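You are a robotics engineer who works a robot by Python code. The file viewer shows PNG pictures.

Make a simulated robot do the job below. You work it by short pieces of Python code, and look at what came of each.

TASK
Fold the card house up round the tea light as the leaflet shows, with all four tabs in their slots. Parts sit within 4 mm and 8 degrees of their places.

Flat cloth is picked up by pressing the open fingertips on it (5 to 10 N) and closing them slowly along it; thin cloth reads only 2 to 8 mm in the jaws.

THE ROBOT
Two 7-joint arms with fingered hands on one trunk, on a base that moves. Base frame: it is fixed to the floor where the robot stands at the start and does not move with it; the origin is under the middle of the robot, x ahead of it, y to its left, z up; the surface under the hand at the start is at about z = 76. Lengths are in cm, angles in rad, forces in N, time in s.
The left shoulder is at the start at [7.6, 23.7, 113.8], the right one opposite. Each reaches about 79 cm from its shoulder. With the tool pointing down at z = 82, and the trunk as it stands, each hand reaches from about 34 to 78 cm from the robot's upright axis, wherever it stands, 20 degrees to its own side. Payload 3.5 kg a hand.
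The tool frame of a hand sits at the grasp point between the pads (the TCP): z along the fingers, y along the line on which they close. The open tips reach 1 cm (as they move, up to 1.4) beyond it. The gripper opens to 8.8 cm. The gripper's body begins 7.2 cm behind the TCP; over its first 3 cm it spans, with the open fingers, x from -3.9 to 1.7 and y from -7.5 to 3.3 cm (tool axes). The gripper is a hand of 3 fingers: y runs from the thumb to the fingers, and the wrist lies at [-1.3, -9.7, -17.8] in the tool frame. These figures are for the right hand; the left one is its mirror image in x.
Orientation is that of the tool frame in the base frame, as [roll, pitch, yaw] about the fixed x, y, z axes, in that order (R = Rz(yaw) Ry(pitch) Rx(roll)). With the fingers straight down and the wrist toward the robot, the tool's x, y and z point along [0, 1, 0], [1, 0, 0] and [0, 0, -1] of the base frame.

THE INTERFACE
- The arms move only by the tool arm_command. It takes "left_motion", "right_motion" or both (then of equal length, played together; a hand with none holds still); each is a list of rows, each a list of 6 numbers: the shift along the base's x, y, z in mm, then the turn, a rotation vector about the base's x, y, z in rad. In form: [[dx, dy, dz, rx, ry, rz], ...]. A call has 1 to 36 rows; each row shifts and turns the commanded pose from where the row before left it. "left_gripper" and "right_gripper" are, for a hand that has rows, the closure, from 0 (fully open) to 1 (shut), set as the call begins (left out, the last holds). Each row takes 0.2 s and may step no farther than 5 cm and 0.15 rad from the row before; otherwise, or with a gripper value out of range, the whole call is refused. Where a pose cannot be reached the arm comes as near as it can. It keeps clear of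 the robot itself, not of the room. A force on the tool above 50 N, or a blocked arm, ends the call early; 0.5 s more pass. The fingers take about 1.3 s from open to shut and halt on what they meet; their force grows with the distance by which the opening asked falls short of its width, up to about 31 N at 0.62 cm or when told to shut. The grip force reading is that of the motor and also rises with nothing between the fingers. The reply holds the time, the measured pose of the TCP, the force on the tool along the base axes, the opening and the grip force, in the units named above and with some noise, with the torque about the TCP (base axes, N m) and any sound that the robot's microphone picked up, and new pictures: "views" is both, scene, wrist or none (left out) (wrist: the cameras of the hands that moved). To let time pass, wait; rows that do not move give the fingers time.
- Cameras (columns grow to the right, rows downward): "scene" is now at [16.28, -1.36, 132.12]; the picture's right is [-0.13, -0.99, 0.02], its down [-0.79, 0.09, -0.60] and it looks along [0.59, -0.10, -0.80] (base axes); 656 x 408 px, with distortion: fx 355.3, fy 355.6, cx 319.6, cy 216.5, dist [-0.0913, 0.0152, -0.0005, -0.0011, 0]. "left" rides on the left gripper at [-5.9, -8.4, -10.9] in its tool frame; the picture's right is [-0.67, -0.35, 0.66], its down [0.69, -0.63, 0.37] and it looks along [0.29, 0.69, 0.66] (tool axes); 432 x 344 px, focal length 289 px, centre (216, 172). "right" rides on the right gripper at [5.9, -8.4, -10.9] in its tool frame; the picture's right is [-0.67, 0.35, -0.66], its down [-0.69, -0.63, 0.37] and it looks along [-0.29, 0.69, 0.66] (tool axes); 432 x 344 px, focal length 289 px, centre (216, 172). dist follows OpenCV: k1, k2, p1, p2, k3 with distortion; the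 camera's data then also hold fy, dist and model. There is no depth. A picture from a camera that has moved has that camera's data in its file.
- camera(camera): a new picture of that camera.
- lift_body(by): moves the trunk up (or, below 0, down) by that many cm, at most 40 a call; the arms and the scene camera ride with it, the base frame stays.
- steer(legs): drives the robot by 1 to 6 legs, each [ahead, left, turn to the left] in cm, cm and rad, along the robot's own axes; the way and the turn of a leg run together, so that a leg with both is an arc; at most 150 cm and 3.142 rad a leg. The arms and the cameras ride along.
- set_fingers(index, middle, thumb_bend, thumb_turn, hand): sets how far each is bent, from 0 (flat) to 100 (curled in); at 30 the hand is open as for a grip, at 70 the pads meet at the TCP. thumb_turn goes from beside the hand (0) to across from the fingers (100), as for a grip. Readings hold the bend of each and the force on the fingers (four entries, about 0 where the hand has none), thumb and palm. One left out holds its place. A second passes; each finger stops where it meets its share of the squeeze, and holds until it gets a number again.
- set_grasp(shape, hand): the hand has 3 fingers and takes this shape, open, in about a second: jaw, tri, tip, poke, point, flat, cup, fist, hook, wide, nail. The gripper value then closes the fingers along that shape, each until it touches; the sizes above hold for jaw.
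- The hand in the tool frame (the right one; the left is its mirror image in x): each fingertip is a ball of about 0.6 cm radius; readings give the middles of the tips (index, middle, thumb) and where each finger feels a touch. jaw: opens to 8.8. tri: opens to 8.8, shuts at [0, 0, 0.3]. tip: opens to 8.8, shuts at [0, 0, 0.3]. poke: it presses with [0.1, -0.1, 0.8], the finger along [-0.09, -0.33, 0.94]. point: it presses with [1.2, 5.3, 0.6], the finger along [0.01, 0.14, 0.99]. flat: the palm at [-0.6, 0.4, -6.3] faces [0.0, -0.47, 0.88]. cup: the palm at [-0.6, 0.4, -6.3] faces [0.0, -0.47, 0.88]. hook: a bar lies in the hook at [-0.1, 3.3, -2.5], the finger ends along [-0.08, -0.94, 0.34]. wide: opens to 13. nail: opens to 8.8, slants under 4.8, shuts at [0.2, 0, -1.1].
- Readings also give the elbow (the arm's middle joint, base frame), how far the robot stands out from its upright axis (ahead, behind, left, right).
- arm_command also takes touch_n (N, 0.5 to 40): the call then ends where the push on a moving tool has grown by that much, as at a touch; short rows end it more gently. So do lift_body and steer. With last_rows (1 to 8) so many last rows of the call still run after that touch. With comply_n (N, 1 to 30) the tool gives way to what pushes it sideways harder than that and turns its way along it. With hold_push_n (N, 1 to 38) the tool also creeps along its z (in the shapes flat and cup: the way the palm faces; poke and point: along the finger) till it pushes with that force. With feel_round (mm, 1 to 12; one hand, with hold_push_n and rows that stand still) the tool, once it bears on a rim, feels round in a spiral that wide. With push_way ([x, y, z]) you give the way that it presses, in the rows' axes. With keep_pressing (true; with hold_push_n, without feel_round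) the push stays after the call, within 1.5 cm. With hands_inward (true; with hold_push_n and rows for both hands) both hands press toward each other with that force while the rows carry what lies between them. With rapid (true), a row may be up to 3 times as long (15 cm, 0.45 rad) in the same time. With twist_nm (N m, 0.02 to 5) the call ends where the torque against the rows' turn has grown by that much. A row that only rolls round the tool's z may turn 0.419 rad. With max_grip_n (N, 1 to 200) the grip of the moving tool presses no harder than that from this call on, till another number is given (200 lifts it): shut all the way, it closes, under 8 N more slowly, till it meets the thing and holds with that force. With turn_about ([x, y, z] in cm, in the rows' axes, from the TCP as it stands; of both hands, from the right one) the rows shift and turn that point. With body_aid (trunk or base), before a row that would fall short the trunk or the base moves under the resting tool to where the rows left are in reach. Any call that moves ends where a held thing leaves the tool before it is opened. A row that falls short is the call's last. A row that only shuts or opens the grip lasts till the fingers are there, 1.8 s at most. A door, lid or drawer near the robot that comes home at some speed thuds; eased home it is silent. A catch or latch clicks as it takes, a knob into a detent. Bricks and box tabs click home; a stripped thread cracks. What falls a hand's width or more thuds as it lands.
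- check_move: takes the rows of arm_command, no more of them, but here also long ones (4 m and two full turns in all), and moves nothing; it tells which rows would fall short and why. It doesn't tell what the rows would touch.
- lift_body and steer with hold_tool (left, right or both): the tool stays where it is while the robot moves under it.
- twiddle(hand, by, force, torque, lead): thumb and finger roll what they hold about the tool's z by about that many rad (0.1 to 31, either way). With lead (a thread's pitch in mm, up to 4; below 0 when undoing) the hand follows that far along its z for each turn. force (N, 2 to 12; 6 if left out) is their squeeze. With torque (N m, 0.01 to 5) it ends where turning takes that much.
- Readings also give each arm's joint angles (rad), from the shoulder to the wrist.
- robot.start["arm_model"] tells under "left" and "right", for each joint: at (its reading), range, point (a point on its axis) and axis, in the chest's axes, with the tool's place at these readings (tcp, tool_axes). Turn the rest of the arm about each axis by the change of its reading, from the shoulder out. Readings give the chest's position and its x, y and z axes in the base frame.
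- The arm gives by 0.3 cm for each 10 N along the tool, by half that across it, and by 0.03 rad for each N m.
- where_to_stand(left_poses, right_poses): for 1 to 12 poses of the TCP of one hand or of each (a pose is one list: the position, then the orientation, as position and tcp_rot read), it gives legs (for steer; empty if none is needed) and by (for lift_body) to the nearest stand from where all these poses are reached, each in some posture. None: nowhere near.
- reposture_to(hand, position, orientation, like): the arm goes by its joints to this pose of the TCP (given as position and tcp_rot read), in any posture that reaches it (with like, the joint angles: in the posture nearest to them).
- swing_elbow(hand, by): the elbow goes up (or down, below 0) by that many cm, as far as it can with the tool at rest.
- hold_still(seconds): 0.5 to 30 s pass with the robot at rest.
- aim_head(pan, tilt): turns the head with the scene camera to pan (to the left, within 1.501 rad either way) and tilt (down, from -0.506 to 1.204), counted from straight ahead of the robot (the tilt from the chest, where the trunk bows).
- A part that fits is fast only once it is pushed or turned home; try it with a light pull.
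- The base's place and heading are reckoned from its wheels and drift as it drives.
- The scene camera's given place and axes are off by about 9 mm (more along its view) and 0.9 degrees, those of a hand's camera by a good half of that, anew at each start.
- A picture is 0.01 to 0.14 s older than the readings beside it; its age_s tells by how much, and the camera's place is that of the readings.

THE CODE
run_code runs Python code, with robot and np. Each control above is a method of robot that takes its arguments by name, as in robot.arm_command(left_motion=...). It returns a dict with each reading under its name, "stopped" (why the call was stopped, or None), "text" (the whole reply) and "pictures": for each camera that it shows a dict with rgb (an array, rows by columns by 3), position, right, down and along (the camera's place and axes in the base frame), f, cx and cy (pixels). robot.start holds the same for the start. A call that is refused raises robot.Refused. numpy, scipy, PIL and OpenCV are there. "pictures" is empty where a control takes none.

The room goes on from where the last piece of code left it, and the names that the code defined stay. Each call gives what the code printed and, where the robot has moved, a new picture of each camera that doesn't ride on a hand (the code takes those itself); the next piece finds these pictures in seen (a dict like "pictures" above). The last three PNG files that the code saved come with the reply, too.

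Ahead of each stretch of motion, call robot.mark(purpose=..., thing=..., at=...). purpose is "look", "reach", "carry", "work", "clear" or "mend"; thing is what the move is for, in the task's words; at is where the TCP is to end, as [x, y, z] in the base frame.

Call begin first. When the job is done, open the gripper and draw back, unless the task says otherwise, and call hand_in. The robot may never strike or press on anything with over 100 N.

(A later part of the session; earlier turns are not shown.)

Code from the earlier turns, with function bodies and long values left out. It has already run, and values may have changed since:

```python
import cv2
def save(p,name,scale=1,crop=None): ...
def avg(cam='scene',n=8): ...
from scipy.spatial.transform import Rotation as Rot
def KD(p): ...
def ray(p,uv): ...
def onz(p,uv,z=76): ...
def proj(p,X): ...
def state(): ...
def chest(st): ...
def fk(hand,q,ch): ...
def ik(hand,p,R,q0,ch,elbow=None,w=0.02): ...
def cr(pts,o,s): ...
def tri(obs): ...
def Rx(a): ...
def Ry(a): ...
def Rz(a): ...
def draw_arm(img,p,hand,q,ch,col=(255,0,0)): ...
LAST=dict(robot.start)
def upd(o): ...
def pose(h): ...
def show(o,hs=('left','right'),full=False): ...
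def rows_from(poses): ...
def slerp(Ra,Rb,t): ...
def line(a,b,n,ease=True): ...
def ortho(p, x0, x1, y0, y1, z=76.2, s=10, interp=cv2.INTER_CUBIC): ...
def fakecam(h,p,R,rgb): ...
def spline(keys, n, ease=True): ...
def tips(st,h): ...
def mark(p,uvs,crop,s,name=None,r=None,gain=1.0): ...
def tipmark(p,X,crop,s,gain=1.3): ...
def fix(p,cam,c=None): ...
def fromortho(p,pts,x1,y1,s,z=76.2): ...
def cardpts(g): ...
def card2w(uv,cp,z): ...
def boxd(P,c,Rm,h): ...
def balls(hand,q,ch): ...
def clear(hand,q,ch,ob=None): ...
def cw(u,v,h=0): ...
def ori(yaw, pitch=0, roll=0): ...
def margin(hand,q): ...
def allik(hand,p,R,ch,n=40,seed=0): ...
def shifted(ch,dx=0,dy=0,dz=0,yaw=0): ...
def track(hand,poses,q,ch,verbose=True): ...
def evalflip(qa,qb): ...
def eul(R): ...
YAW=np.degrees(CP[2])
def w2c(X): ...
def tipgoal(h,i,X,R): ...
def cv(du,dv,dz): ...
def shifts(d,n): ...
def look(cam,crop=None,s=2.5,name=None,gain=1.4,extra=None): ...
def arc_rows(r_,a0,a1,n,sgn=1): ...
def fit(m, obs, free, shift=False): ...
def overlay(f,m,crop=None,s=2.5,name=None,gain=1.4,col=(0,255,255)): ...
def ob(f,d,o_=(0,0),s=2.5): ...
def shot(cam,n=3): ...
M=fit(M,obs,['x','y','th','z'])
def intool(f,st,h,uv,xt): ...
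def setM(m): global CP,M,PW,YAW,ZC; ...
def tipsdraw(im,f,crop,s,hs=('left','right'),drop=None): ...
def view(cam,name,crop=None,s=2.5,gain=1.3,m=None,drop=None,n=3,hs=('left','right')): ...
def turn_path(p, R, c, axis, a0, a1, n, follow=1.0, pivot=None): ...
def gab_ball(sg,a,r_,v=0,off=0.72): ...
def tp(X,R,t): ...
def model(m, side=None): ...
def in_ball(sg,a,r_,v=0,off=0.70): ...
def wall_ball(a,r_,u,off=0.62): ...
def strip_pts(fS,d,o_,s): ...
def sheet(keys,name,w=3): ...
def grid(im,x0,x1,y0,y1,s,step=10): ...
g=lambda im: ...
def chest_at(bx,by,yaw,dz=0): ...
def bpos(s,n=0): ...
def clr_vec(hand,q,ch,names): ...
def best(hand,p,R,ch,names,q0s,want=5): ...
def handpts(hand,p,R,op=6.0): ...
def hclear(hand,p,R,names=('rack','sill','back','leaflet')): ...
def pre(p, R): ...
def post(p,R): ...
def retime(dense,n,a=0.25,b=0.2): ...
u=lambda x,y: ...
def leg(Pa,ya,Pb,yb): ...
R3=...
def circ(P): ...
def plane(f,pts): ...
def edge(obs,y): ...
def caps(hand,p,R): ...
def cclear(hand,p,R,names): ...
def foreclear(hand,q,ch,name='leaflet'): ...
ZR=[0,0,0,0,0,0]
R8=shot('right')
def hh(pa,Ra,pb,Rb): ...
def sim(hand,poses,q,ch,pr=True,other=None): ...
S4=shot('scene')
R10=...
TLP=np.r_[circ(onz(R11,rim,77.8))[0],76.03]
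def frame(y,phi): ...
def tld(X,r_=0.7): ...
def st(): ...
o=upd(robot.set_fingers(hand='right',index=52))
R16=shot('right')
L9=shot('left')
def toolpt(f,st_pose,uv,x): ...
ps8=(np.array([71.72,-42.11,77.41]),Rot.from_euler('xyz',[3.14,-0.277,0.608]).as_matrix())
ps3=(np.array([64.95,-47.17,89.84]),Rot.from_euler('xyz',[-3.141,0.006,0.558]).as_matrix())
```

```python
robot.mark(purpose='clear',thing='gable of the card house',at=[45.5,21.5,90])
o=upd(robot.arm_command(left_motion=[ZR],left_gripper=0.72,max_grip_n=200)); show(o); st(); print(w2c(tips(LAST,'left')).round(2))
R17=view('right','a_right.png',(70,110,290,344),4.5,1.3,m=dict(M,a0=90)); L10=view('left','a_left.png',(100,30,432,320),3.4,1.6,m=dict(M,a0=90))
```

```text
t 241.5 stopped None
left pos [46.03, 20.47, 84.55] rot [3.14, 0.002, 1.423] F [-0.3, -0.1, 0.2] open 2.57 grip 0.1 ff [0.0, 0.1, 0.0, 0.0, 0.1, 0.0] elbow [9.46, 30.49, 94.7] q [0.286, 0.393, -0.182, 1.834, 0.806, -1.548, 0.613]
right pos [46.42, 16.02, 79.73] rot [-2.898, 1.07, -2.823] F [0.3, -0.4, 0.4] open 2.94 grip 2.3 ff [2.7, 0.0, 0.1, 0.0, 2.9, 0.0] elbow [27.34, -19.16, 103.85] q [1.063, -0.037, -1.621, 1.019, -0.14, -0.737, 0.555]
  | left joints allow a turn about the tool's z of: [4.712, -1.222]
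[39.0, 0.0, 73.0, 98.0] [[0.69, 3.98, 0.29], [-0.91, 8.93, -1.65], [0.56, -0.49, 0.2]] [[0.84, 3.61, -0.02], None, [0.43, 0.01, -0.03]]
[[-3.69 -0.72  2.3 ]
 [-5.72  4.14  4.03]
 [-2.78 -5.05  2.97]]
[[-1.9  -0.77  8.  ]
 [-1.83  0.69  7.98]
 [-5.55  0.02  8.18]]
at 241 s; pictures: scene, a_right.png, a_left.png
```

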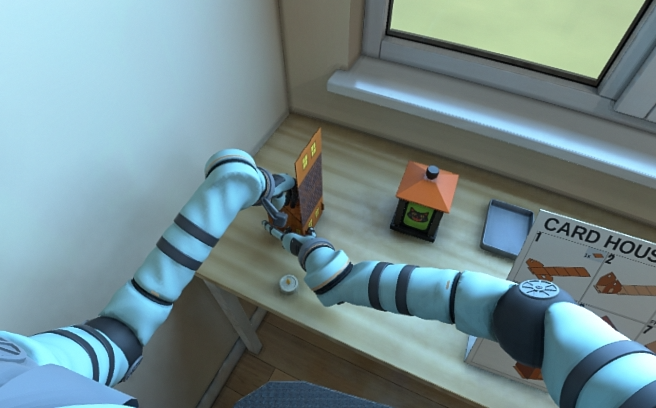

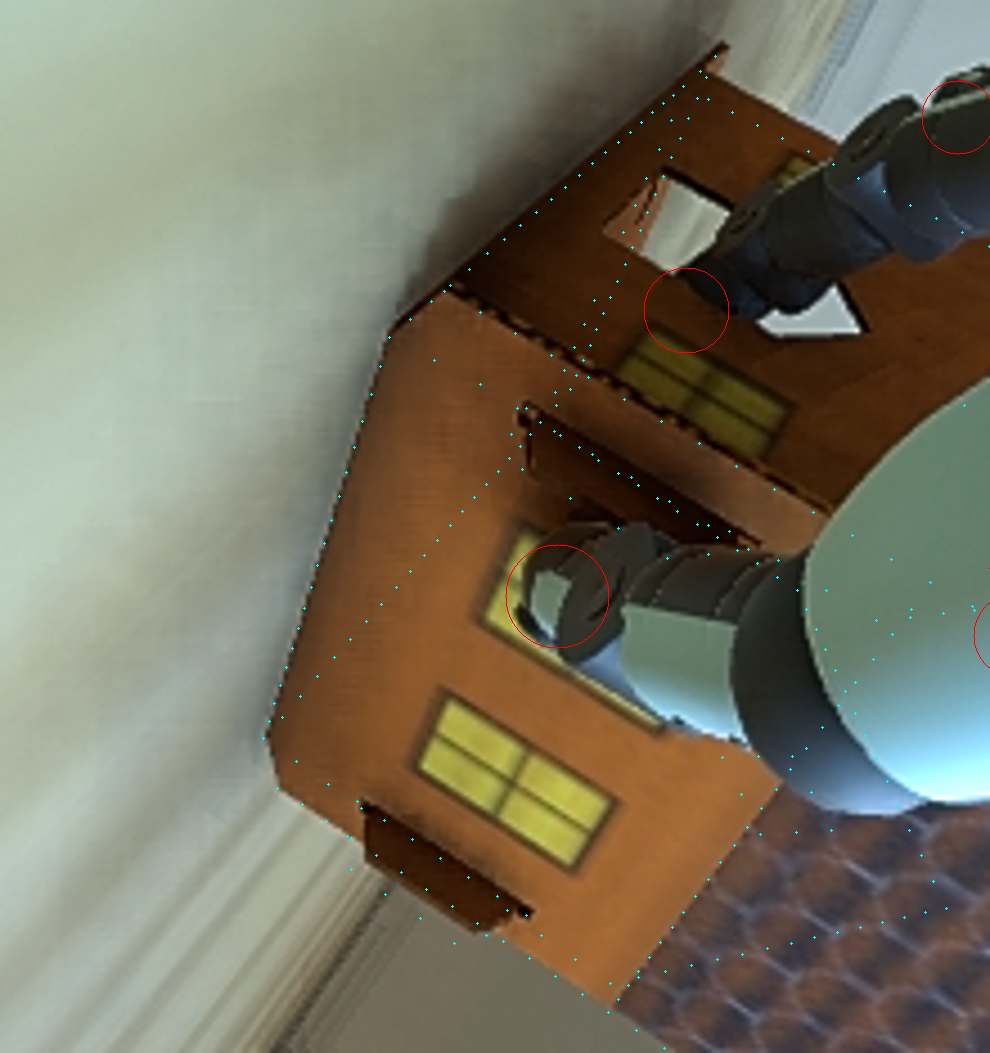

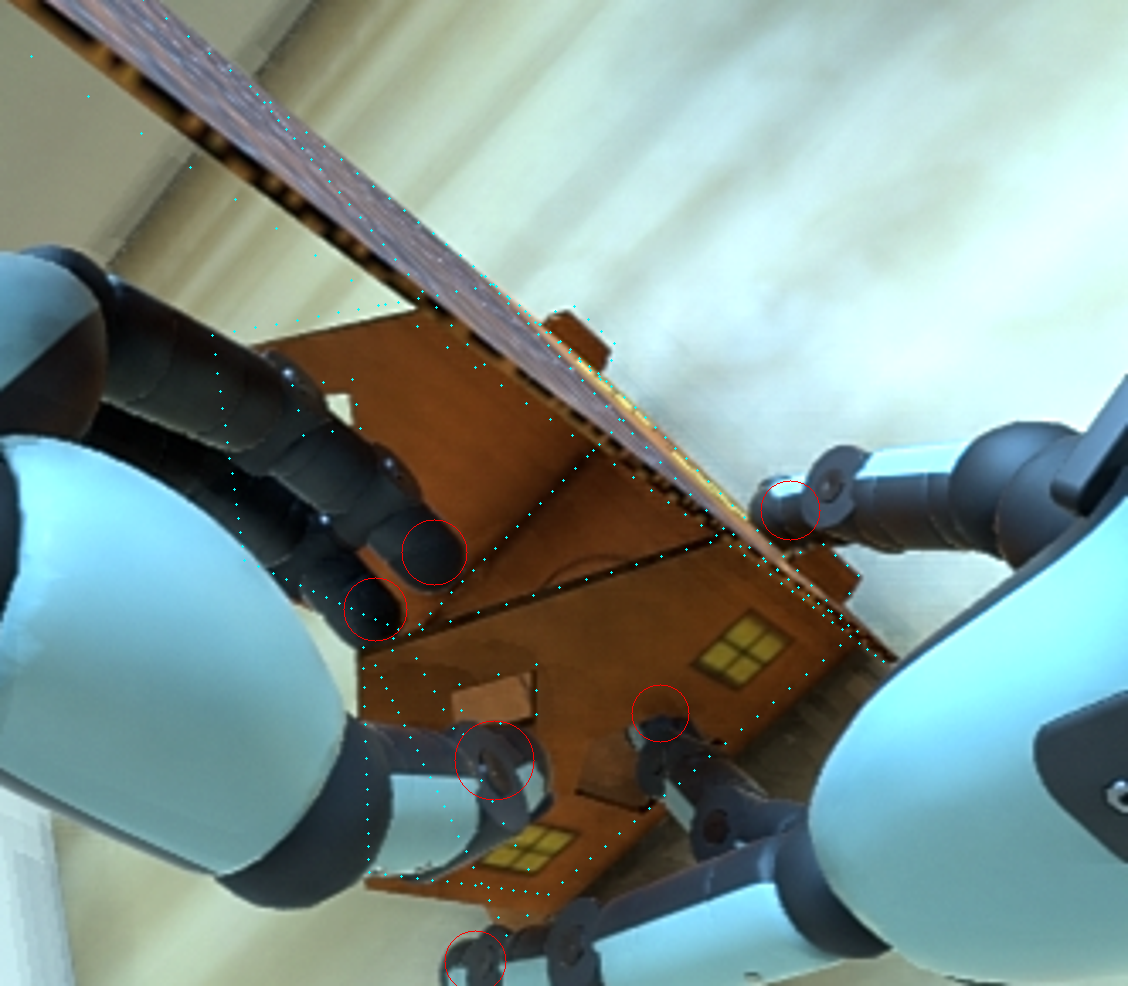

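```python
obs=ob(L10,{'nt':(359,651),'neL':(366,887),'fT3':(568,311),'fT2':(611,352),'nT3':(818,540),'nT2':(861,578),'nD0':(535,717),'nD3':(530,672)},(100,30),3.4)
m=fit(dict(M,a0=90),obs,['x','y','th','gn'])
setM(m)
pR,RR_=pose('right'); qR=np.array(LAST['right_joint angles']); qL=np.array(LAST['left_joint angles']); pL,RL=pose('left'); ch2=chest(LAST)
C0=np.array([M['x'],M['y'],M['z']]); PSI=10; H=np.array([45.0,3.0,M['z']])
hk=[(C0,np.eye(3)),(np.array([49.3,14,M['z']+0.12]),Rz(0.3*(PSI-YAW))),(np.array([47.3,7.5,M['z']+0.12]),Rz(0.7*(PSI-YAW))),(H,Rz(PSI-YAW))]
hp=[(C0,np.eye(3))]*4+retime(spline(hk,400,ease=False),22,a=0.3,b=0.35)[1:]+[(H,Rz(PSI-YAW))]*3
pRr=[(c_+Rh@(pR-C0),Rh@RR_) for c_,Rh in hp]
RI=ori(PSI-90,3,7); yI=Rz(PSI-90)@np.array([1.,0,0])
GL=np.r_[TLP[:2],77.5]-RI@[0.15,1.3,0]*[1,1,0]
lk=[(pL,RL),(pL+[0,0.2,4.0],RL),(np.array([43,23.5,91.]),slerp(RL,RI,0.25)),(np.array([37.5,21.5,88.5]),slerp(RL,RI,0.7)),(GL+0.8*yI+[0,0,6],RI)]
pLl=retime(spline(lk,400,ease=False),len(hp)-1,a=0.08,b=0.3)
for i in range(0,len(hp),2):
    c_,Rh=hp[i]; (pa,Ra),(pb,Rb)=pRr[i],pLl[i]
    P=pb+np.array([[-0.5,4.4,0.3],[0.9,4.4,0.3],[0,-4.4,0.3],[-0.5,4.3,-3],[-1.7,3.3,-7.2]])@Rb.T
    cc=((P-c_)@(Rh@Rz(YAW)))
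    print(i,c_[:2].round(1),pb.round(1),hh(pa,Ra,pb,Rb),'v min',cc[:,1].min().round(1),'tips h',cc[:3,2].round(1),'TL',min(float(tld(c[1],c[2])[0]) for c in caps('right',pa,Ra)).__round__(1),cclear('right',pa,Ra,('leaflet',)))
print('right'); sim('right',pRr[::4]+[pRr[-1]],qR,ch2); print('left'); sim('left',pLl[::4]+[pLl[-1],(GL,RI),(H+[0,1.3,1.4],RI)],qL,ch2)
rowsR=rows_from(pRr); rowsL=rows_from(pLl); print(len(rowsR),len(rowsL),np.linalg.norm(np.array(rowsL)[:,3:],axis=1).max(),np.linalg.norm(np.array(rowsR)[:,:3],axis=1).round(0))
print(robot.check_move(right_motion=rowsR,left_motion=rowsL)['text'])
```

```text
{'x': 49.56, 'y': 20.34, 'th': -5.05, 'gn': 90.78} res [ 0.2 -0.1  0.9 -1.6  0.1  1.2 -0.8 -0.2  0.5  1.8 -1.6  0.1  0.1  0.7  1.3 -0.9]
0 [49.6 20.3] [46.  20.5 84.6] (3.7, 'knuck', 'th1') v min -2.1 tips h [8. 8. 8.] TL 4.5 {'leaflet': (21.0, 'wrist')}
2 [49.6 20.3] [46.  20.5 86.7] (4.9, 'knuck', 'th1') v min -2.0 tips h [10.2 10.2 10.2] TL 4.5 {'leaflet': (21.0, 'wrist')}
4 [49.6 20.1] [46.  20.8 89. ] (6.8, 'knuck', 'th1') v min -1.5 tips h [12.4 12.4 12.4] TL 4.5 {'leaflet': (20.7, 'wrist')}
6 [49.6 19.1] [45.  22.  90.2] (8.6, 'knuck', 'th1') v min 0.3 tips h [13.7 13.7 13.6] TL 4.4 {'leaflet': (19.5, 'wrist')}
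8 [49.5 17.5] [43.6 23.3 90.9] (10.9, 'knuck', 'th1') v min 2.7 tips h [14.4 14.4 14.2] TL 4.7 {'leaflet': (17.6, 'wrist')}
10 [49.4 15.4] [42.4 23.5 90.9] (12.8, 'knuck', 'th1') v min 4.8 tips h [14.4 14.5 14.2] TL 5.7 {'leaflet': (15.0, 'wrist')}
12 [49.2 13.3] [41.  23.2 90.6] (14.4, 'knuck', 'th1') v min 6.4 tips h [14.1 14.1 13.7] TL 6.9 {'leaflet': (12.5, 'wrist')}
14 [48.7 11.3] [39.7 22.7 89.9] (15.9, 'knuck', 'th1') v min 8.1 tips h [13.5 13.5 13.1] TL 8.3 {'leaflet': (10.1, 'wrist')}
16 [48.   9.4] [38.3 22.  89.1] (17.1, 'knuck', 'knuck') v min 9.3 tips h [12.7 12.8 12.2] TL 9.8 {'leaflet': (7.8, 'wrist')}
18 [47.3  7.4] [37.3 21.3 88.3] (17.8, 'knuck', 'knuck') v min 10.6 tips h [11.8 12.  11.4] TL 11.4 {'leaflet': (5.6, 'wrist')}
20 [46.5  5.6] [36.3 20.4 87.3] (18.2, 'knuck', 'knuck') v min 11.6 tips h [10.9 11.  10.5] TL 13.1 {'leaflet': (3.7, 'wrist')}
22 [45.7  4.2] [35.4 19.1 86.1] (18.0, 'knuck', 'knuck') v min 11.9 tips h [9.7 9.9 9.3] TL 14.5 {'leaflet': (2.4, 'wrist')}
24 [45.2  3.3] [34.8 17.8 84.9] (17.3, 'knuck', 'knuck') v min 11.7 tips h [8.6 8.7 8.2] TL 15.4 {'leaflet': (1.7, 'wrist')}
26 [45.  3.] [34.4 16.9 84.1] (16.4, 'knuck', 'knuck') v min 11.1 tips h [7.7 7.9 7.3] TL 15.7 {'leaflet': (1.5, 'wrist')}
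28 [45.  3.] [34.1 16.3 83.5] (15.6, 'knuck', 'knuck') v min 10.5 tips h [7.1 7.3 6.7] TL 15.7 {'leaflet': (1.5, 'wrist')}
right
   [46.4 16.  79.7] [ 1.07 -0.03 -1.62  1.03 -0.13 -0.74  0.55] 0.0 [ 27. -19. 104.] leaf 7.9 wall 31.2
   [46.4 15.8 79.7] [ 1.07 -0.02 -1.62  1.04 -0.13 -0.74  0.55] 0.0 [ 27. -19. 104.] leaf 7.7 wall 31.5
   [46.5 13.  79.8] [ 1.06  0.09 -1.63  1.18 -0.15 -0.74  0.55] 0.0 [ 28. -22. 104.] leaf 5.9 wall 34.6
   [46.5  8.7 79.9] [ 1.05  0.26 -1.65  1.34 -0.22 -0.69  0.56] 0.0 [ 29. -27. 105.] leaf 4.0 wall 39.5
   [45.6  4.6 79.9] [ 1.03  0.41 -1.67  1.49 -0.32 -0.63  0.57] 0.0 [ 30. -32. 105.] leaf 2.8 wall 44.4
   [44.3  0.7 79.8] [ 0.99  0.55 -1.67  1.6  -0.45 -0.55  0.58] 0.0 [ 29. -36. 106.] leaf 1.9 wall 49.1
   [43.2 -1.7 79.7] [ 0.95  0.63 -1.66  1.67 -0.55 -0.5   0.59] 0.0 [ 28. -39. 106.] leaf 1.6 wall 52.1
   [43.1 -2.  79.7] [ 0.95  0.64 -1.66  1.68 -0.57 -0.49  0.59] 0.0 [ 28. -39. 106.] leaf 1.5 wall 52.4
   [43.1 -2.  79.7] [ 0.95  0.64 -1.66  1.68 -0.57 -0.49  0.59] 0.0 [ 28. -39. 106.] leaf 1.5 wall 52.4
left
   [46.  20.5 84.6] [ 0.29  0.39 -0.18  1.83  0.81 -1.55  0.61] 0.0 [10. 30. 95.] leaf 38.8 wall 8.4
   [46.  20.8 89. ] [ 0.34  0.42 -0.14  1.92  0.93 -1.72  0.7 ] 0.0 [11. 31. 95.] leaf 39.7 wall 7.6
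   [43.6 23.3 90.9] [ 0.29  0.54 -0.06  1.98  1.19 -1.7   0.45] 0.0 [ 9. 35. 97.] leaf 44.7 wall 4.2
   [41.  23.2 90.6] [ 0.22  0.59 -0.03  2.01  1.37 -1.67  0.16] 0.0 [ 7. 36. 97.] leaf 46.8 wall 3.1
   [38.3 22.  89.1] [ 0.17  0.6  -0.03  2.01  1.53 -1.67 -0.12] 0.0 [ 5. 36. 97.] leaf 47.3 wall 2.9
   [36.3 20.4 87.3] [ 0.14  0.59 -0.06  2.    1.62 -1.69 -0.33] 0.0 [ 5. 36. 96.] leaf 46.5 wall 3.3
   [34.8 17.8 84.9] [ 0.12  0.55 -0.13  1.98  1.63 -1.71 -0.49] 0.0 [ 4. 35. 96.] leaf 44.3 wall 4.6
   [34.1 16.3 83.5] [ 0.12  0.52 -0.17  1.96  1.62 -1.71 -0.56] 0.0 [ 4. 34. 95.] leaf 42.7 wall 5.5
   [34.1 16.3 83.5] [ 0.12  0.52 -0.17  1.96  1.62 -1.71 -0.56] 0.0 [ 4. 34. 95.] leaf 42.7 wall 5.5
   [34.  17.  77.5] [ 0.07  0.44 -0.16  1.79  1.53 -1.61 -0.79] 0.0 [ 3. 32. 94.] leaf 42.8 wall 7.7
   [45.   4.3 77.6] [ 0.46  0.17 -0.3   1.38  1.29 -1.49 -0.73] 0.0 [15. 23. 95.] leaf 29.5 wall 14.9
28 28 0.07413106352172875 [ 0.  0.  0.  2.  4.  6.  8.  9. 11. 11. 11. 11. 11. 11. 10. 11. 11. 10. 10. 10.  9.  7.  6.  4.  3.  0.  0.  0.]
every row is in reach
left fingertips at the last pose, as now bent (base frame): [[33.9, 14.3, 83.2], [35.3, 14.6, 83.4], [33.8, 18.1, 83.2]]
right fingertips at the last pose, as now bent (base frame): [[41.7, 1.6, 78.5], [39.0, 6.1, 80.2], [43.2, -2.4, 79.2]]
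at 241 s; pictures: scene
```

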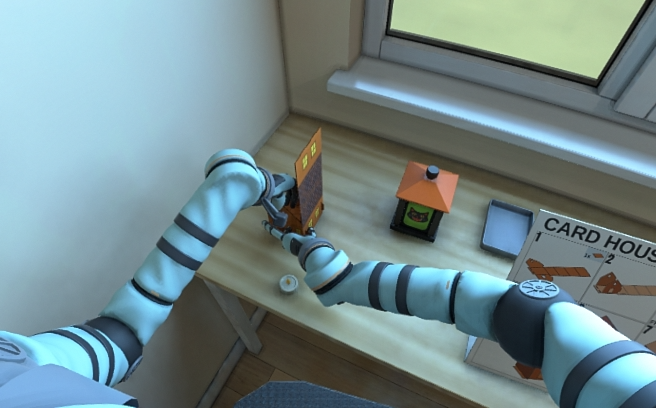

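```python
PSI=0; H=np.array([43.5,5.0,M['z']])
hk=[(C0,np.eye(3)),(np.array([48.8,14.5,M['z']+0.12]),Rz(0.3*(PSI-YAW))),(np.array([46.4,9,M['z']+0.12]),Rz(0.7*(PSI-YAW))),(H,Rz(PSI-YAW))]
hp=[(C0,np.eye(3))]*4+retime(spline(hk,400,ease=False),20,a=0.3,b=0.35)[1:]+[(H,Rz(PSI-YAW))]*3
pRr=[(c_+Rh@(pR-C0),Rh@RR_) for c_,Rh in hp]
RI=ori(PSI-86,3,7); yI=Rz(PSI-86)@np.array([1.,0,0])
GL=np.r_[TLP[:2],77.5]-RI@[0.15,1.3,0]*[1,1,0]
lk=[(pL,RL),(pL+[0,0.1,3.8],RL),(np.array([43.3,20.8,90.]),slerp(RL,RI,0.2)),(np.array([37.8,18.5,87.5]),slerp(RL,RI,0.65)),(GL+0.8*yI+[0,0,5.5],RI)]
pLl=retime(spline(lk,400,ease=False),len(hp)-1,a=0.08,b=0.3)
for i in range(0,len(hp),2):
    c_,Rh=hp[i]; (pa,Ra),(pb,Rb)=pRr[i],pLl[i]
    P=pb+np.array([[-0.5,4.4,0.3],[0.9,4.4,0.3],[0,-4.4,0.3],[-0.5,4.3,-3],[-1.7,3.3,-7.2]])@Rb.T
    cc=((P-c_)@(Rh@Rz(YAW))); Tr=pa+np.array([[-0.9,8.9,-1.65],[-0.9,5.5,-4.5],[0.6,4,-3],[0.7,4,0.3]])@Ra.T
    print(i,c_[:2].round(1),pb.round(1),hh(pa,Ra,pb,Rb),'v min',cc[:,1].min().round(1),'tips h',cc[:3,2].round(1),'fingers',np.linalg.norm(P[:,None]-Tr[None],axis=2).min().round(1),'TL',tld(Tr).min().round(1),cclear('right',pa,Ra,('leaflet',)))
print('right'); sim('right',pRr[::8]+[pRr[-1]],qR,ch2); print('left'); sim('left',pLl[::4]+[pLl[-1],(GL,RI),(H+[0,1.3,1.4],RI)],qL,ch2)
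rowsR=rows_from(pRr); rowsL=rows_from(pLl)
print(robot.check_move(right_motion=rowsR,left_motion=rowsL)['text'])
```

```text
0 [49.6 20.3] [46.  20.5 84.6] (3.7, 'knuck', 'th1') v min -2.1 tips h [8. 8. 8.] fingers 2.4 TL 7.4 {'leaflet': (21.0, 'wrist')}
2 [49.6 20.3] [46.  20.5 86.9] (5.1, 'knuck', 'th1') v min -2.0 tips h [10.4 10.4 10.4] fingers 4.7 TL 7.4 {'leaflet': (21.0, 'wrist')}
4 [49.6 20.1] [45.8 20.6 88.9] (6.6, 'knuck', 'th1') v min -1.7 tips h [12.4 12.4 12.3] fingers 6.6 TL 7.3 {'leaflet': (20.7, 'wrist')}
6 [49.5 19. ] [44.4 20.8 89.8] (7.4, 'knuck', 'th1') v min -1.1 tips h [13.3 13.3 13.2] fingers 7.9 TL 6.9 {'leaflet': (19.6, 'wrist')}
8 [49.3 17.3] [42.9 20.8 90. ] (8.5, 'knuck', 'th1') v min 0.1 tips h [13.5 13.5 13.2] fingers 9.0 TL 6.4 {'leaflet': (17.8, 'wrist')}
10 [48.9 15.2] [41.5 20.4 89.7] (9.6, 'knuck', 'th1') v min 1.6 tips h [13.2 13.2 12.9] fingers 8.2 TL 6.2 {'leaflet': (15.6, 'wrist')}
12 [48.4 13.2] [40.3 19.9 89.1] (10.6, 'knuck', 'th1') v min 2.8 tips h [12.6 12.7 12.2] fingers 7.6 TL 6.0 {'leaflet': (13.6, 'wrist')}
14 [47.6 11.2] [39.  19.2 88.4] (11.6, 'knuck', 'th1') v min 4.0 tips h [11.9 12.  11.5] fingers 7.2 TL 5.9 {'leaflet': (11.7, 'wrist')}
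16 [46.6  9.3] [37.9 18.5 87.6] (12.6, 'knuck', 'th1') v min 5.0 tips h [11.1 11.2 10.7] fingers 7.1 TL 5.3 {'leaflet': (10.1, 'wrist')}
18 [45.5  7.6] [36.9 18.  86.7] (13.2, 'knuck', 'knuck') v min 6.1 tips h [10.3 10.4  9.8] fingers 6.8 TL 5.1 {'leaflet': (8.7, 'wrist')}
20 [44.5  6.1] [35.9 17.4 85.6] (13.3, 'knuck', 'knuck') v min 6.9 tips h [9.2 9.3 8.7] fingers 6.3 TL 5.3 {'leaflet': (7.4, 'cam')}
22 [43.7  5.3] [35.  16.9 84.4] (13.0, 'knuck', 'knuck') v min 7.2 tips h [8.1 8.2 7.6] fingers 5.6 TL 5.5 {'leaflet': (6.5, 'cam')}
24 [43.5  5. ] [34.5 16.5 83.5] (12.5, 'knuck', 'knuck') v min 7.1 tips h [7.2 7.4 6.8] fingers 5.1 TL 5.6 {'leaflet': (6.3, 'cam')}
26 [43.5  5. ] [34.2 16.3 83. ] (12.1, 'knuck', 'knuck') v min 6.8 tips h [6.6 6.8 6.2] fingers 4.8 TL 5.6 {'leaflet': (6.3, 'cam')}
right
   [46.4 16.  79.7] [ 1.07 -0.03 -1.62  1.03 -0.13 -0.74  0.55] 0.0 [ 27. -19. 104.] leaf 7.9 wall 31.2
   [46.2 12.9 79.8] [ 1.05  0.09 -1.63  1.19 -0.14 -0.77  0.55] 0.0 [ 28. -22. 104.] leaf 6.1 wall 34.4
   [43.7  4.8 79.9] [ 0.99  0.38 -1.66  1.55 -0.22 -0.82  0.57] 0.0 [ 29. -31. 104.] leaf 4.5 wall 43.4
   [40.7  0.4 79.7] [ 0.93  0.53 -1.68  1.73 -0.31 -0.85  0.58] 0.0 [ 28. -36. 104.] leaf 5.4 wall 48.4
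   [40.7  0.4 79.7] [ 0.93  0.53 -1.68  1.73 -0.31 -0.85  0.58] 0.0 [ 28. -36. 104.] leaf 5.4 wall 48.4
left
   [46.  20.5 84.6] [ 0.29  0.39 -0.18  1.83  0.81 -1.55  0.61] 0.0 [10. 30. 95.] leaf 38.8 wall 8.4
   [45.8 20.6 88.9] [ 0.34  0.42 -0.14  1.92  0.93 -1.72  0.69] 0.0 [11. 31. 95.] leaf 39.6 wall 7.5
   [42.9 20.8 90. ] [ 0.27  0.52 -0.11  2.01  1.17 -1.68  0.41] 0.0 [ 9. 34. 96.] leaf 42.8 wall 4.9
   [40.3 19.9 89.1] [ 0.21  0.56 -0.11  2.02  1.34 -1.63  0.12] 0.0 [ 7. 35. 96.] leaf 44.0 wall 4.0
   [37.9 18.5 87.6] [ 0.18  0.57 -0.13  2.01  1.49 -1.63 -0.16] 0.0 [ 6. 36. 96.] leaf 44.2 wall 3.8
   [35.9 17.4 85.6] [ 0.16  0.57 -0.16  1.97  1.61 -1.66 -0.42] 0.0 [ 5. 35. 96.] leaf 43.8 wall 3.9
   [34.5 16.5 83.5] [ 0.16  0.56 -0.2   1.92  1.68 -1.7  -0.6 ] 0.0 [ 5. 35. 96.] leaf 43.0 wall 4.3
   [34.2 16.3 83. ] [ 0.16  0.56 -0.21  1.91  1.69 -1.71 -0.64] 0.0 [ 5. 35. 96.] leaf 42.7 wall 4.4
   [34.1 17.1 77.5] [ 0.12  0.49 -0.2   1.75  1.61 -1.63 -0.85] 0.0 [ 4. 33. 95.] leaf 42.9 wall 6.4
   [43.5  6.3 77.6] [ 0.44  0.25 -0.32  1.41  1.42 -1.55 -0.8 ] 0.0 [14. 26. 95.] leaf 31.7 wall 12.7
every row is in reach
left fingertips at the last pose, as now bent (base frame): [[33.7, 14.4, 82.8], [35.1, 14.5, 82.9], [34.0, 18.1, 82.7]]
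right fingertips at the last pose, as now bent (base frame): [[40.0, 4.3, 78.5], [38.1, 9.1, 80.2], [40.8, 0.0, 79.2]]
at 241 s; pictures: scene
```

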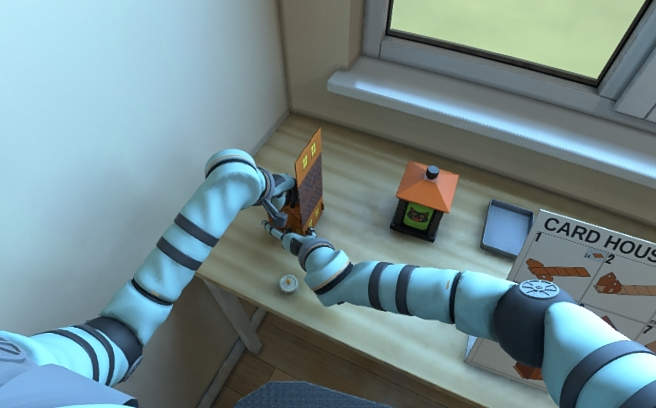

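```python
robot.mark(purpose='reach',thing='tea light',at=[float(a) for a in GL])
o=upd(robot.arm_command(right_motion=rowsR,left_motion=rowsL,left_gripper=0.15)); show(o)
setM(dict(M,x=H[0],y=H[1],th=PSI)); st(); print(LAST['left_fingertips'],LAST['left_bend'])
R18=view('right','a_right.png',(70,60,290,344),3.6,1.3); L11=view('left','a_left.png',None,2.5,1.3); S5=shot('scene')
```

```text
t 247.1 stopped None
left pos [34.16, 16.28, 83.0] rot [3.088, -0.13, 0.07] F [0.6, -0.2, -0.1] open 7.32 grip 0.0 ff [0.0, 0.0, 0.0, 0.0, 0.0, 0.1] elbow [5.17, 35.79, 96.43] q [0.155, 0.602, -0.244, 1.915, 1.686, -1.639, -0.667]
right pos [40.78, 0.4, 79.7] rot [-2.906, 1.072, -2.736] F [-0.1, 0.6, 0.6] open 2.87 grip 2.6 ff [2.7, 0.0, 0.0, 0.0, 3.0, 0.0] elbow [27.58, -36.57, 104.04] q [0.909, 0.527, -1.669, 1.719, -0.325, -0.834, 0.567]
  | left joints allow a turn about the tool's z of: [4.538, -1.571]
  | right joints allow a turn about the tool's z of: [2.094, -1.571]
[39.0, 0.0, 73.0, 98.0] [[0.69, 3.98, 0.29], [-0.91, 8.93, -1.65], [0.56, -0.49, 0.2]] [[0.8, 3.61, -0.15], None, [0.38, 0.05, -0.04]]
[[-3.55 -0.82  2.28]
 [-5.51  4.07  4.04]
 [-2.7  -5.16  2.94]]
[[-0.51, 4.36, 0.3], [0.82, 4.27, 0.28], [-0.03, -4.4, 0.27]] [37.0, 36.0, 37.0, 98.0]
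at 247 s; pictures: scene, a_right.png, a_left.png
```

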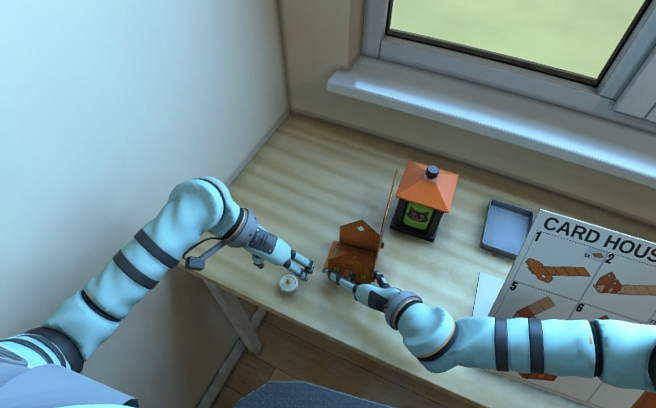

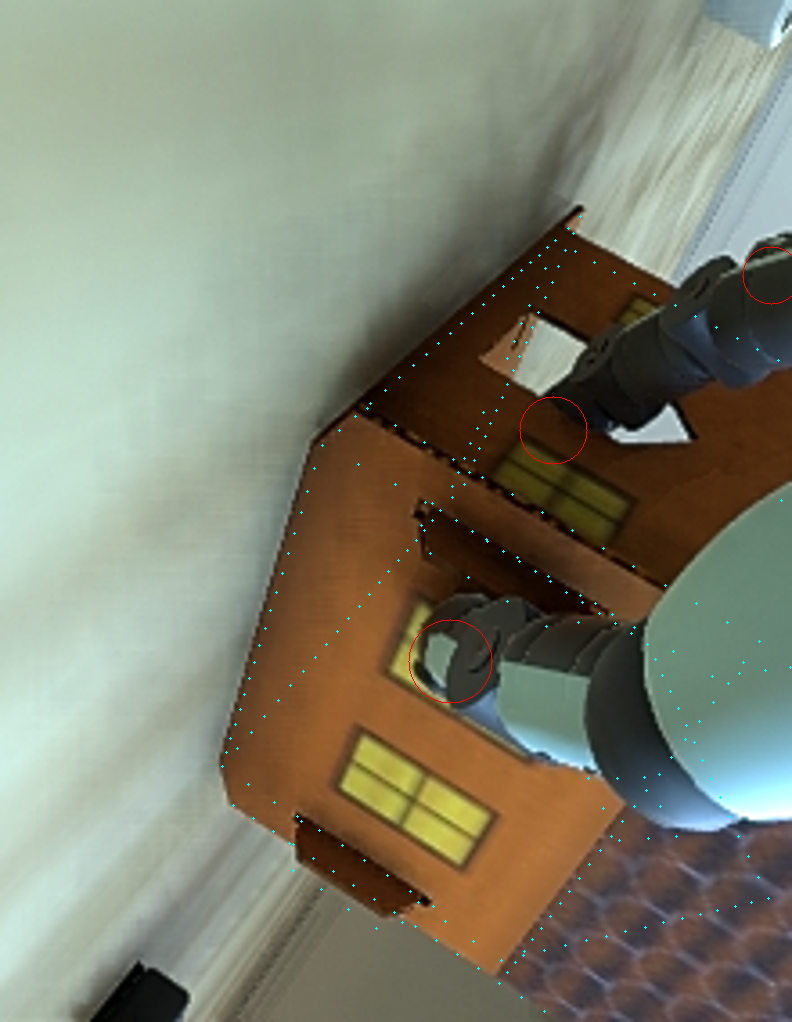

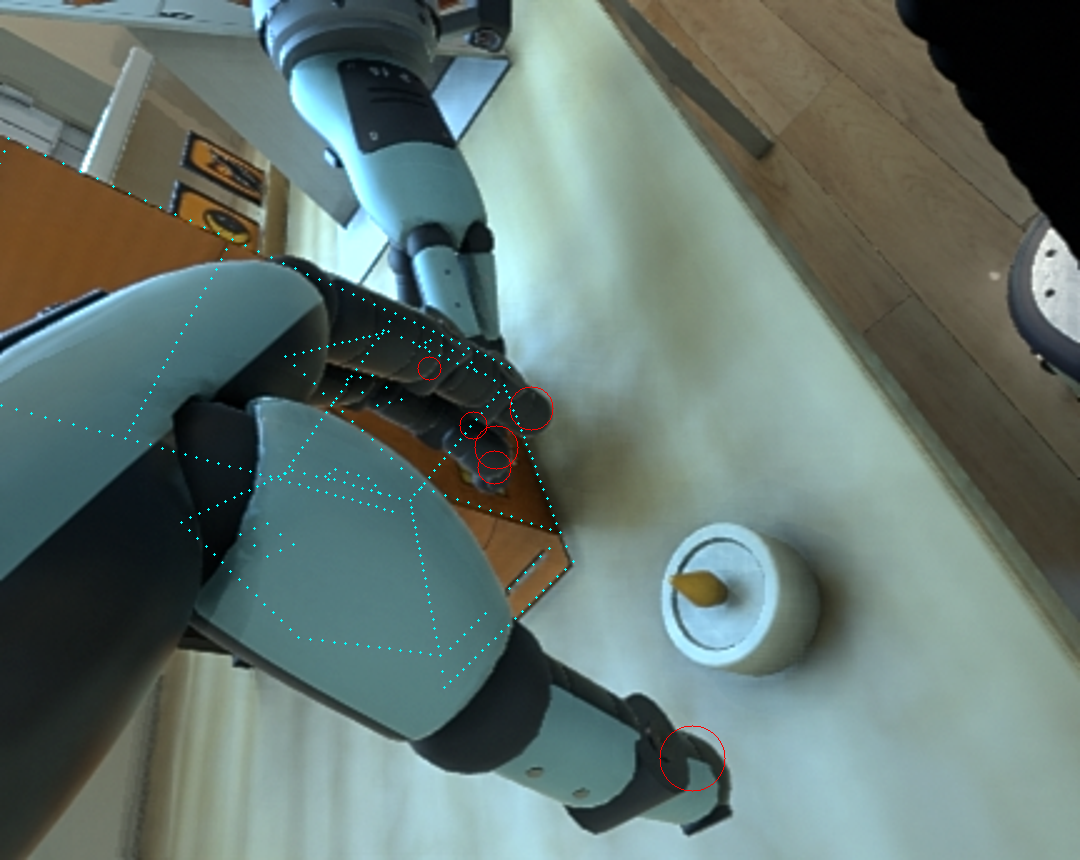

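```python
mark(L11,[],(255,200,340,280),11,'a.png',gain=1.1)
rim=cr([(722,523),(762,540),(780,590),(765,645),(722,668),(680,652),(661,603),(678,548)],(0,0),2.5)
for z in (77.6,77.8,78.0): print(z,circ(onz(L11,rim,z)))
mark(S5,[],(270,160,430,320),6,'b.png',gain=1.2)
print(onz(S5,[[289,283]],77.8))
```

```text
77.6 (array([34.565, 15.831]), np.float64(1.8138972464118202))
77.8 (array([34.464, 15.947]), np.float64(1.7899955943831052))
78.0 (array([34.363, 16.064]), np.float64(1.7660939423542574))
[[34.149 15.39  77.8  ]]
at 247 s; pictures: a.png, b.png
```

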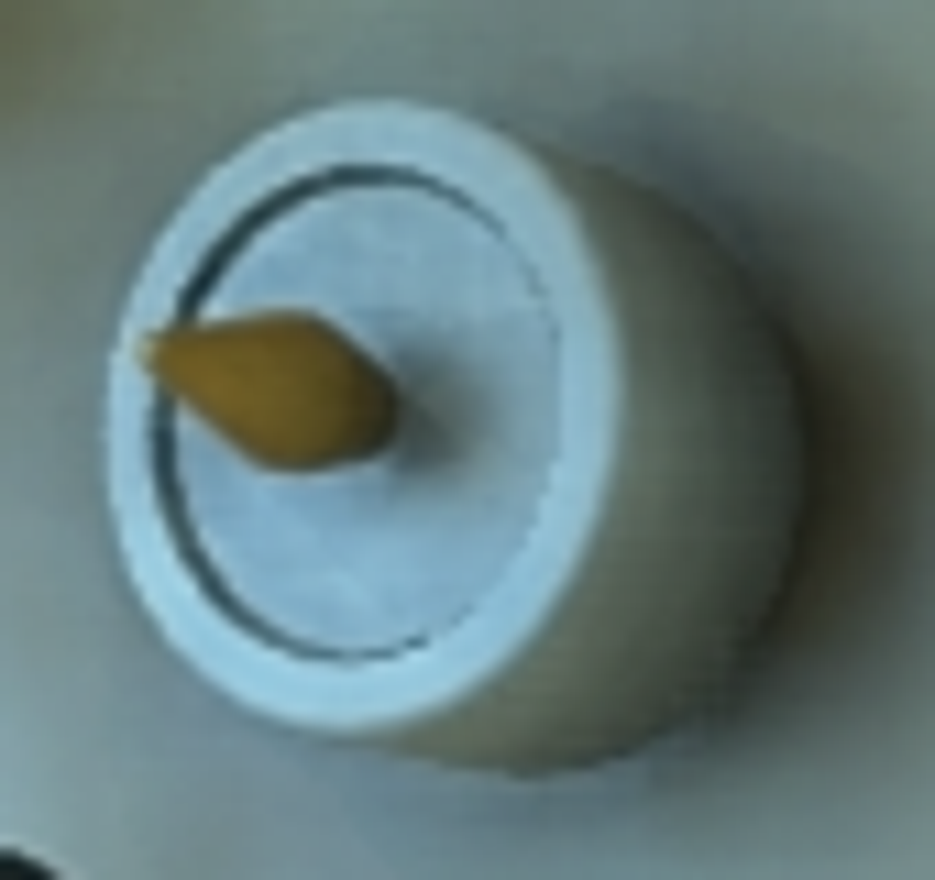

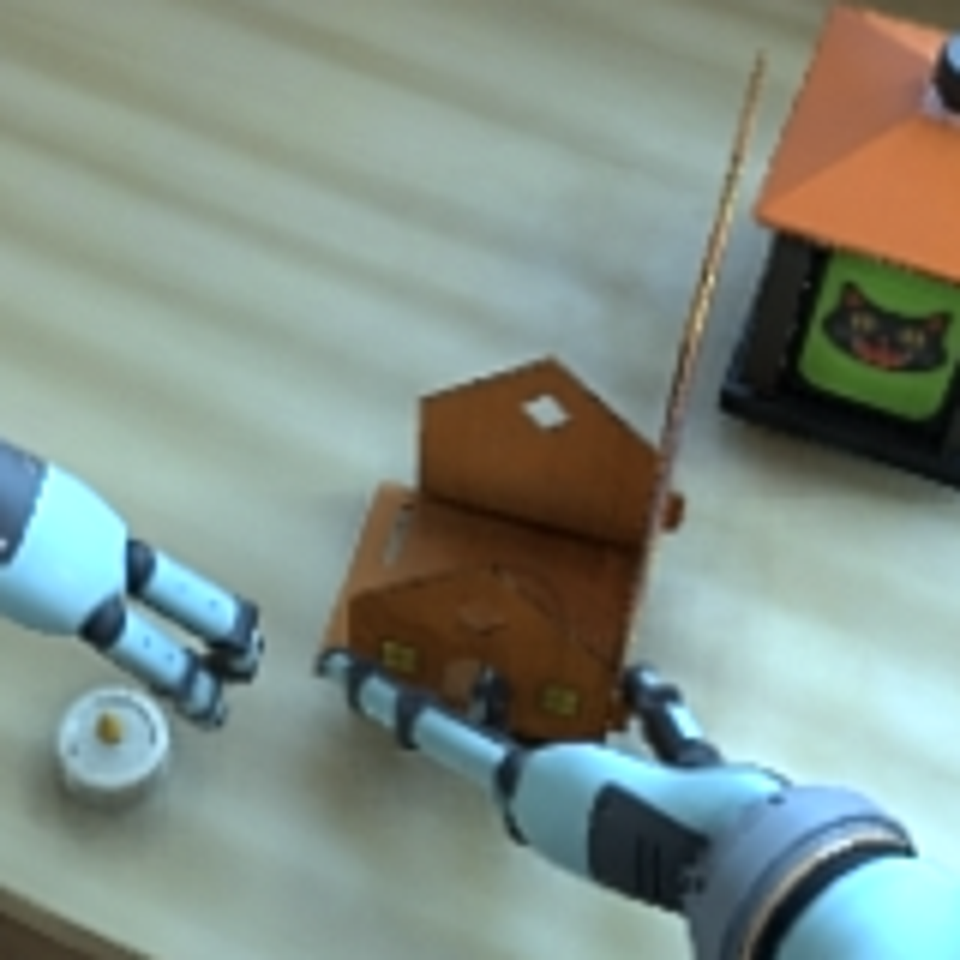

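```python
pL,RL=pose('left')
def toolz(f,uv,x):  # ray on the tool plane x
    return toolpt(f,(pL,RL),np.array(uv),x)
im=mark(S5,[],(285,245,325,290),22,gain=1.3)
def dot(im,X,col,crop=(285,245),s=22):
    uu=(proj(S5,X)[0]-crop+.5)*s-.5; cv2.circle(im,(int(uu[0]),int(uu[1])),4,col,-1)
for x,col in ((0.9,(255,0,0)),(-0.5,(255,255,0))):
    for y in (3,4,5,6):
        for z in (-7,-3,0.3): dot(im,pL+RL@[x,y,z],col)
save(im,'a.png')
print(RL.T@(S5['position']-pL))
```

```text
[-19.586  19.332 -60.071]
at 247 s; pictures: a.png
```

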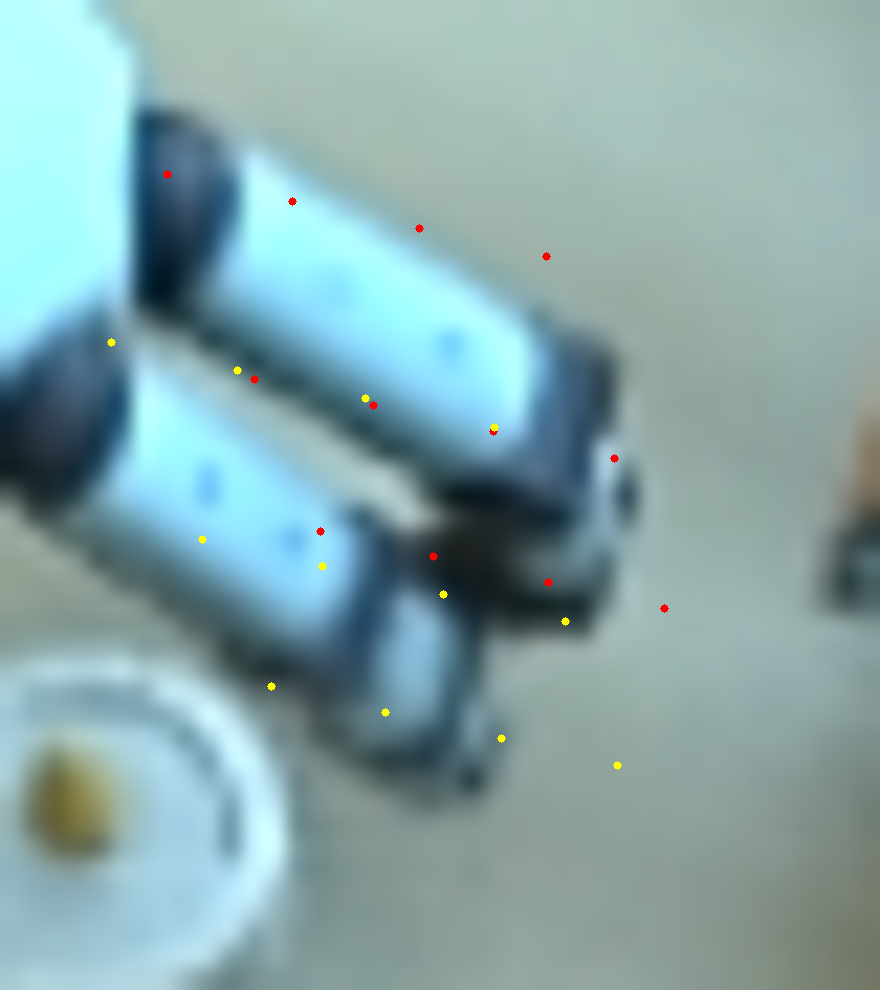

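```python
robot.mark(purpose='reach',thing='tea light',at=[34.3,17.6,77.4])
o=upd(robot.set_fingers(hand='left',index=38,middle=38,thumb_bend=58)); show(o,['left']); print(LAST['left_fingertips'],LAST['left_bend'])
L12=view('left','a_left.png',None,2.5,1.3)
```

```text
t 247.9 stopped None
left pos [34.16, 16.28, 83.0] rot [3.088, -0.128, 0.07] F [0.0, -0.2, 0.2] open 4.76 grip 0.0 ff [0.0, 0.0, 0.0, 0.0, 0.0, 0.1] elbow [5.17, 35.79, 96.43] q [0.155, 0.602, -0.244, 1.915, 1.686, -1.639, -0.665]
[[-0.5, 4.12, 0.3], [0.92, 4.03, 0.3], [-0.26, -2.17, 0.33]] [38.0, 38.0, 50.0, 98.0]
at 248 s; pictures: scene, a_left.png
```

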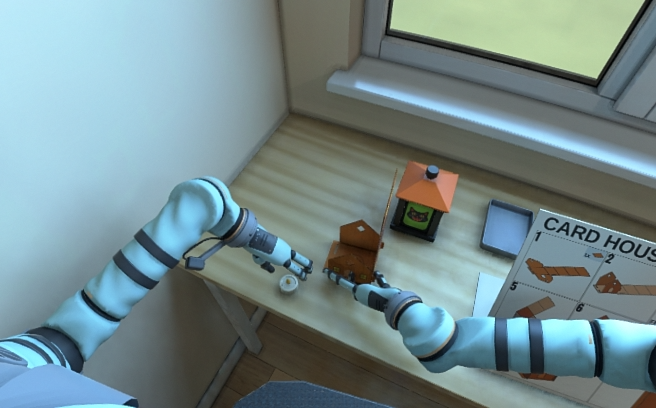

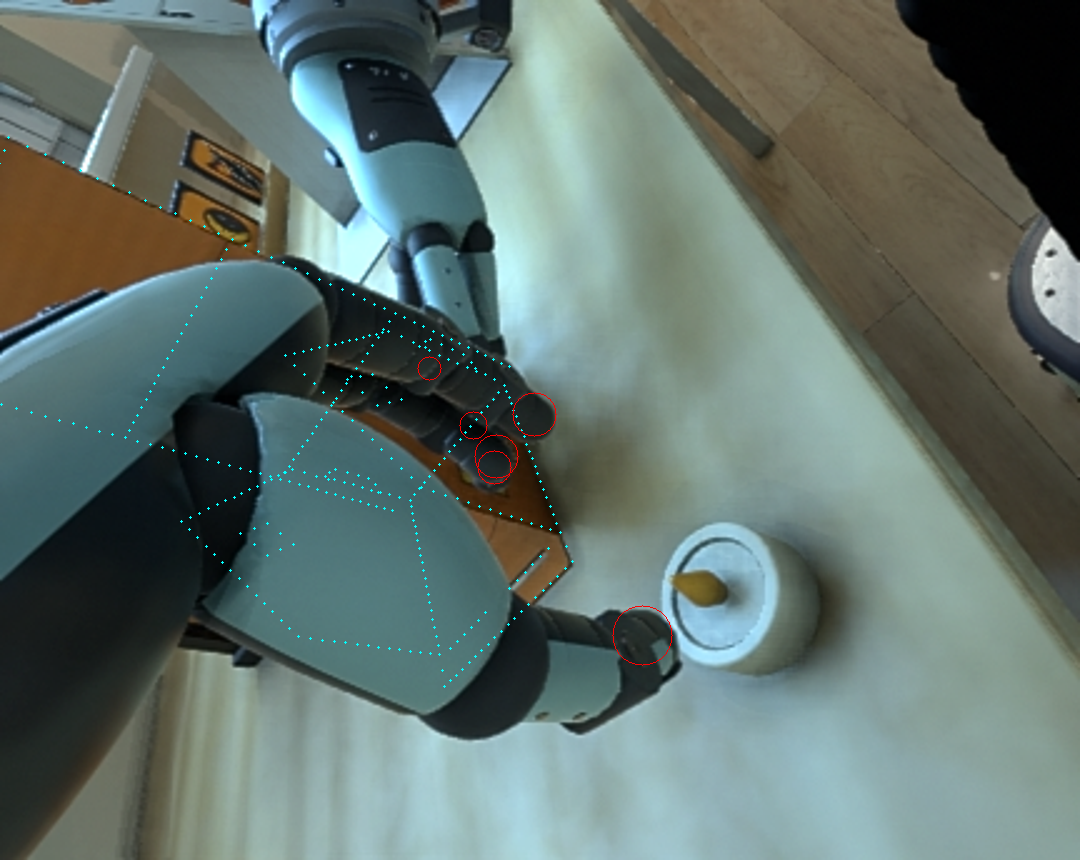

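```python
TLP=np.array([34.42,15.9,76.03])
GL=np.r_[TLP[:2]-(RI@[0.0,1.0,0.3])[:2],77.42]; pL,RL=pose('left'); print(GL,pL)
pD=spline([(pL,RL),(GL+[0,0,3.2],RI),(GL+[0,0,1.9],RI)],7)
robot.mark(purpose='reach',thing='tea light',at=[float(a) for a in GL])
o=upd(robot.arm_command(left_motion=rows_from(pD),max_grip_n=8,touch_n=3)); show(o,['left'])
def tlrel(f,pts,z=77.8,s=2.5,o_=(0,0)):
    c,r_=circ(onz(f,cr(pts,o_,s),z)); p_,R_=pose('left'); print('tea light',c.round(2),round(r_,2),'in tool',(R_.T@(np.r_[c,77.15]-p_)).round(2)); return c
L13=view('left','a_left.png',None,2.5,1.3); print(tips(LAST,'left').round(2),np.hypot(*(tips(LAST,'left')[:,:2]-TLP[:2]).T).round(2))
```

```text
[34.319 16.91  77.42 ] [34.16 16.28 83.  ]
t 249.8 stopped None
left pos [34.16, 16.79, 79.33] rot [3.088, -0.118, 0.069] F [-0.2, 0.2, 0.2] open 4.75 grip 0.0 ff [0.0, 0.0, 0.1, 0.0, 0.0, 0.1] elbow [4.42, 34.53, 95.53] q [0.134, 0.548, -0.241, 1.803, 1.646, -1.607, -0.791]
  | left joints allow a turn about the tool's z of: [4.538, -1.396]
[[33.96 12.64 79.19]
 [35.36 12.82 79.36]
 [33.81 18.92 78.86]] [3.3  3.22 3.08]
at 250 s; pictures: scene, a_left.png
```

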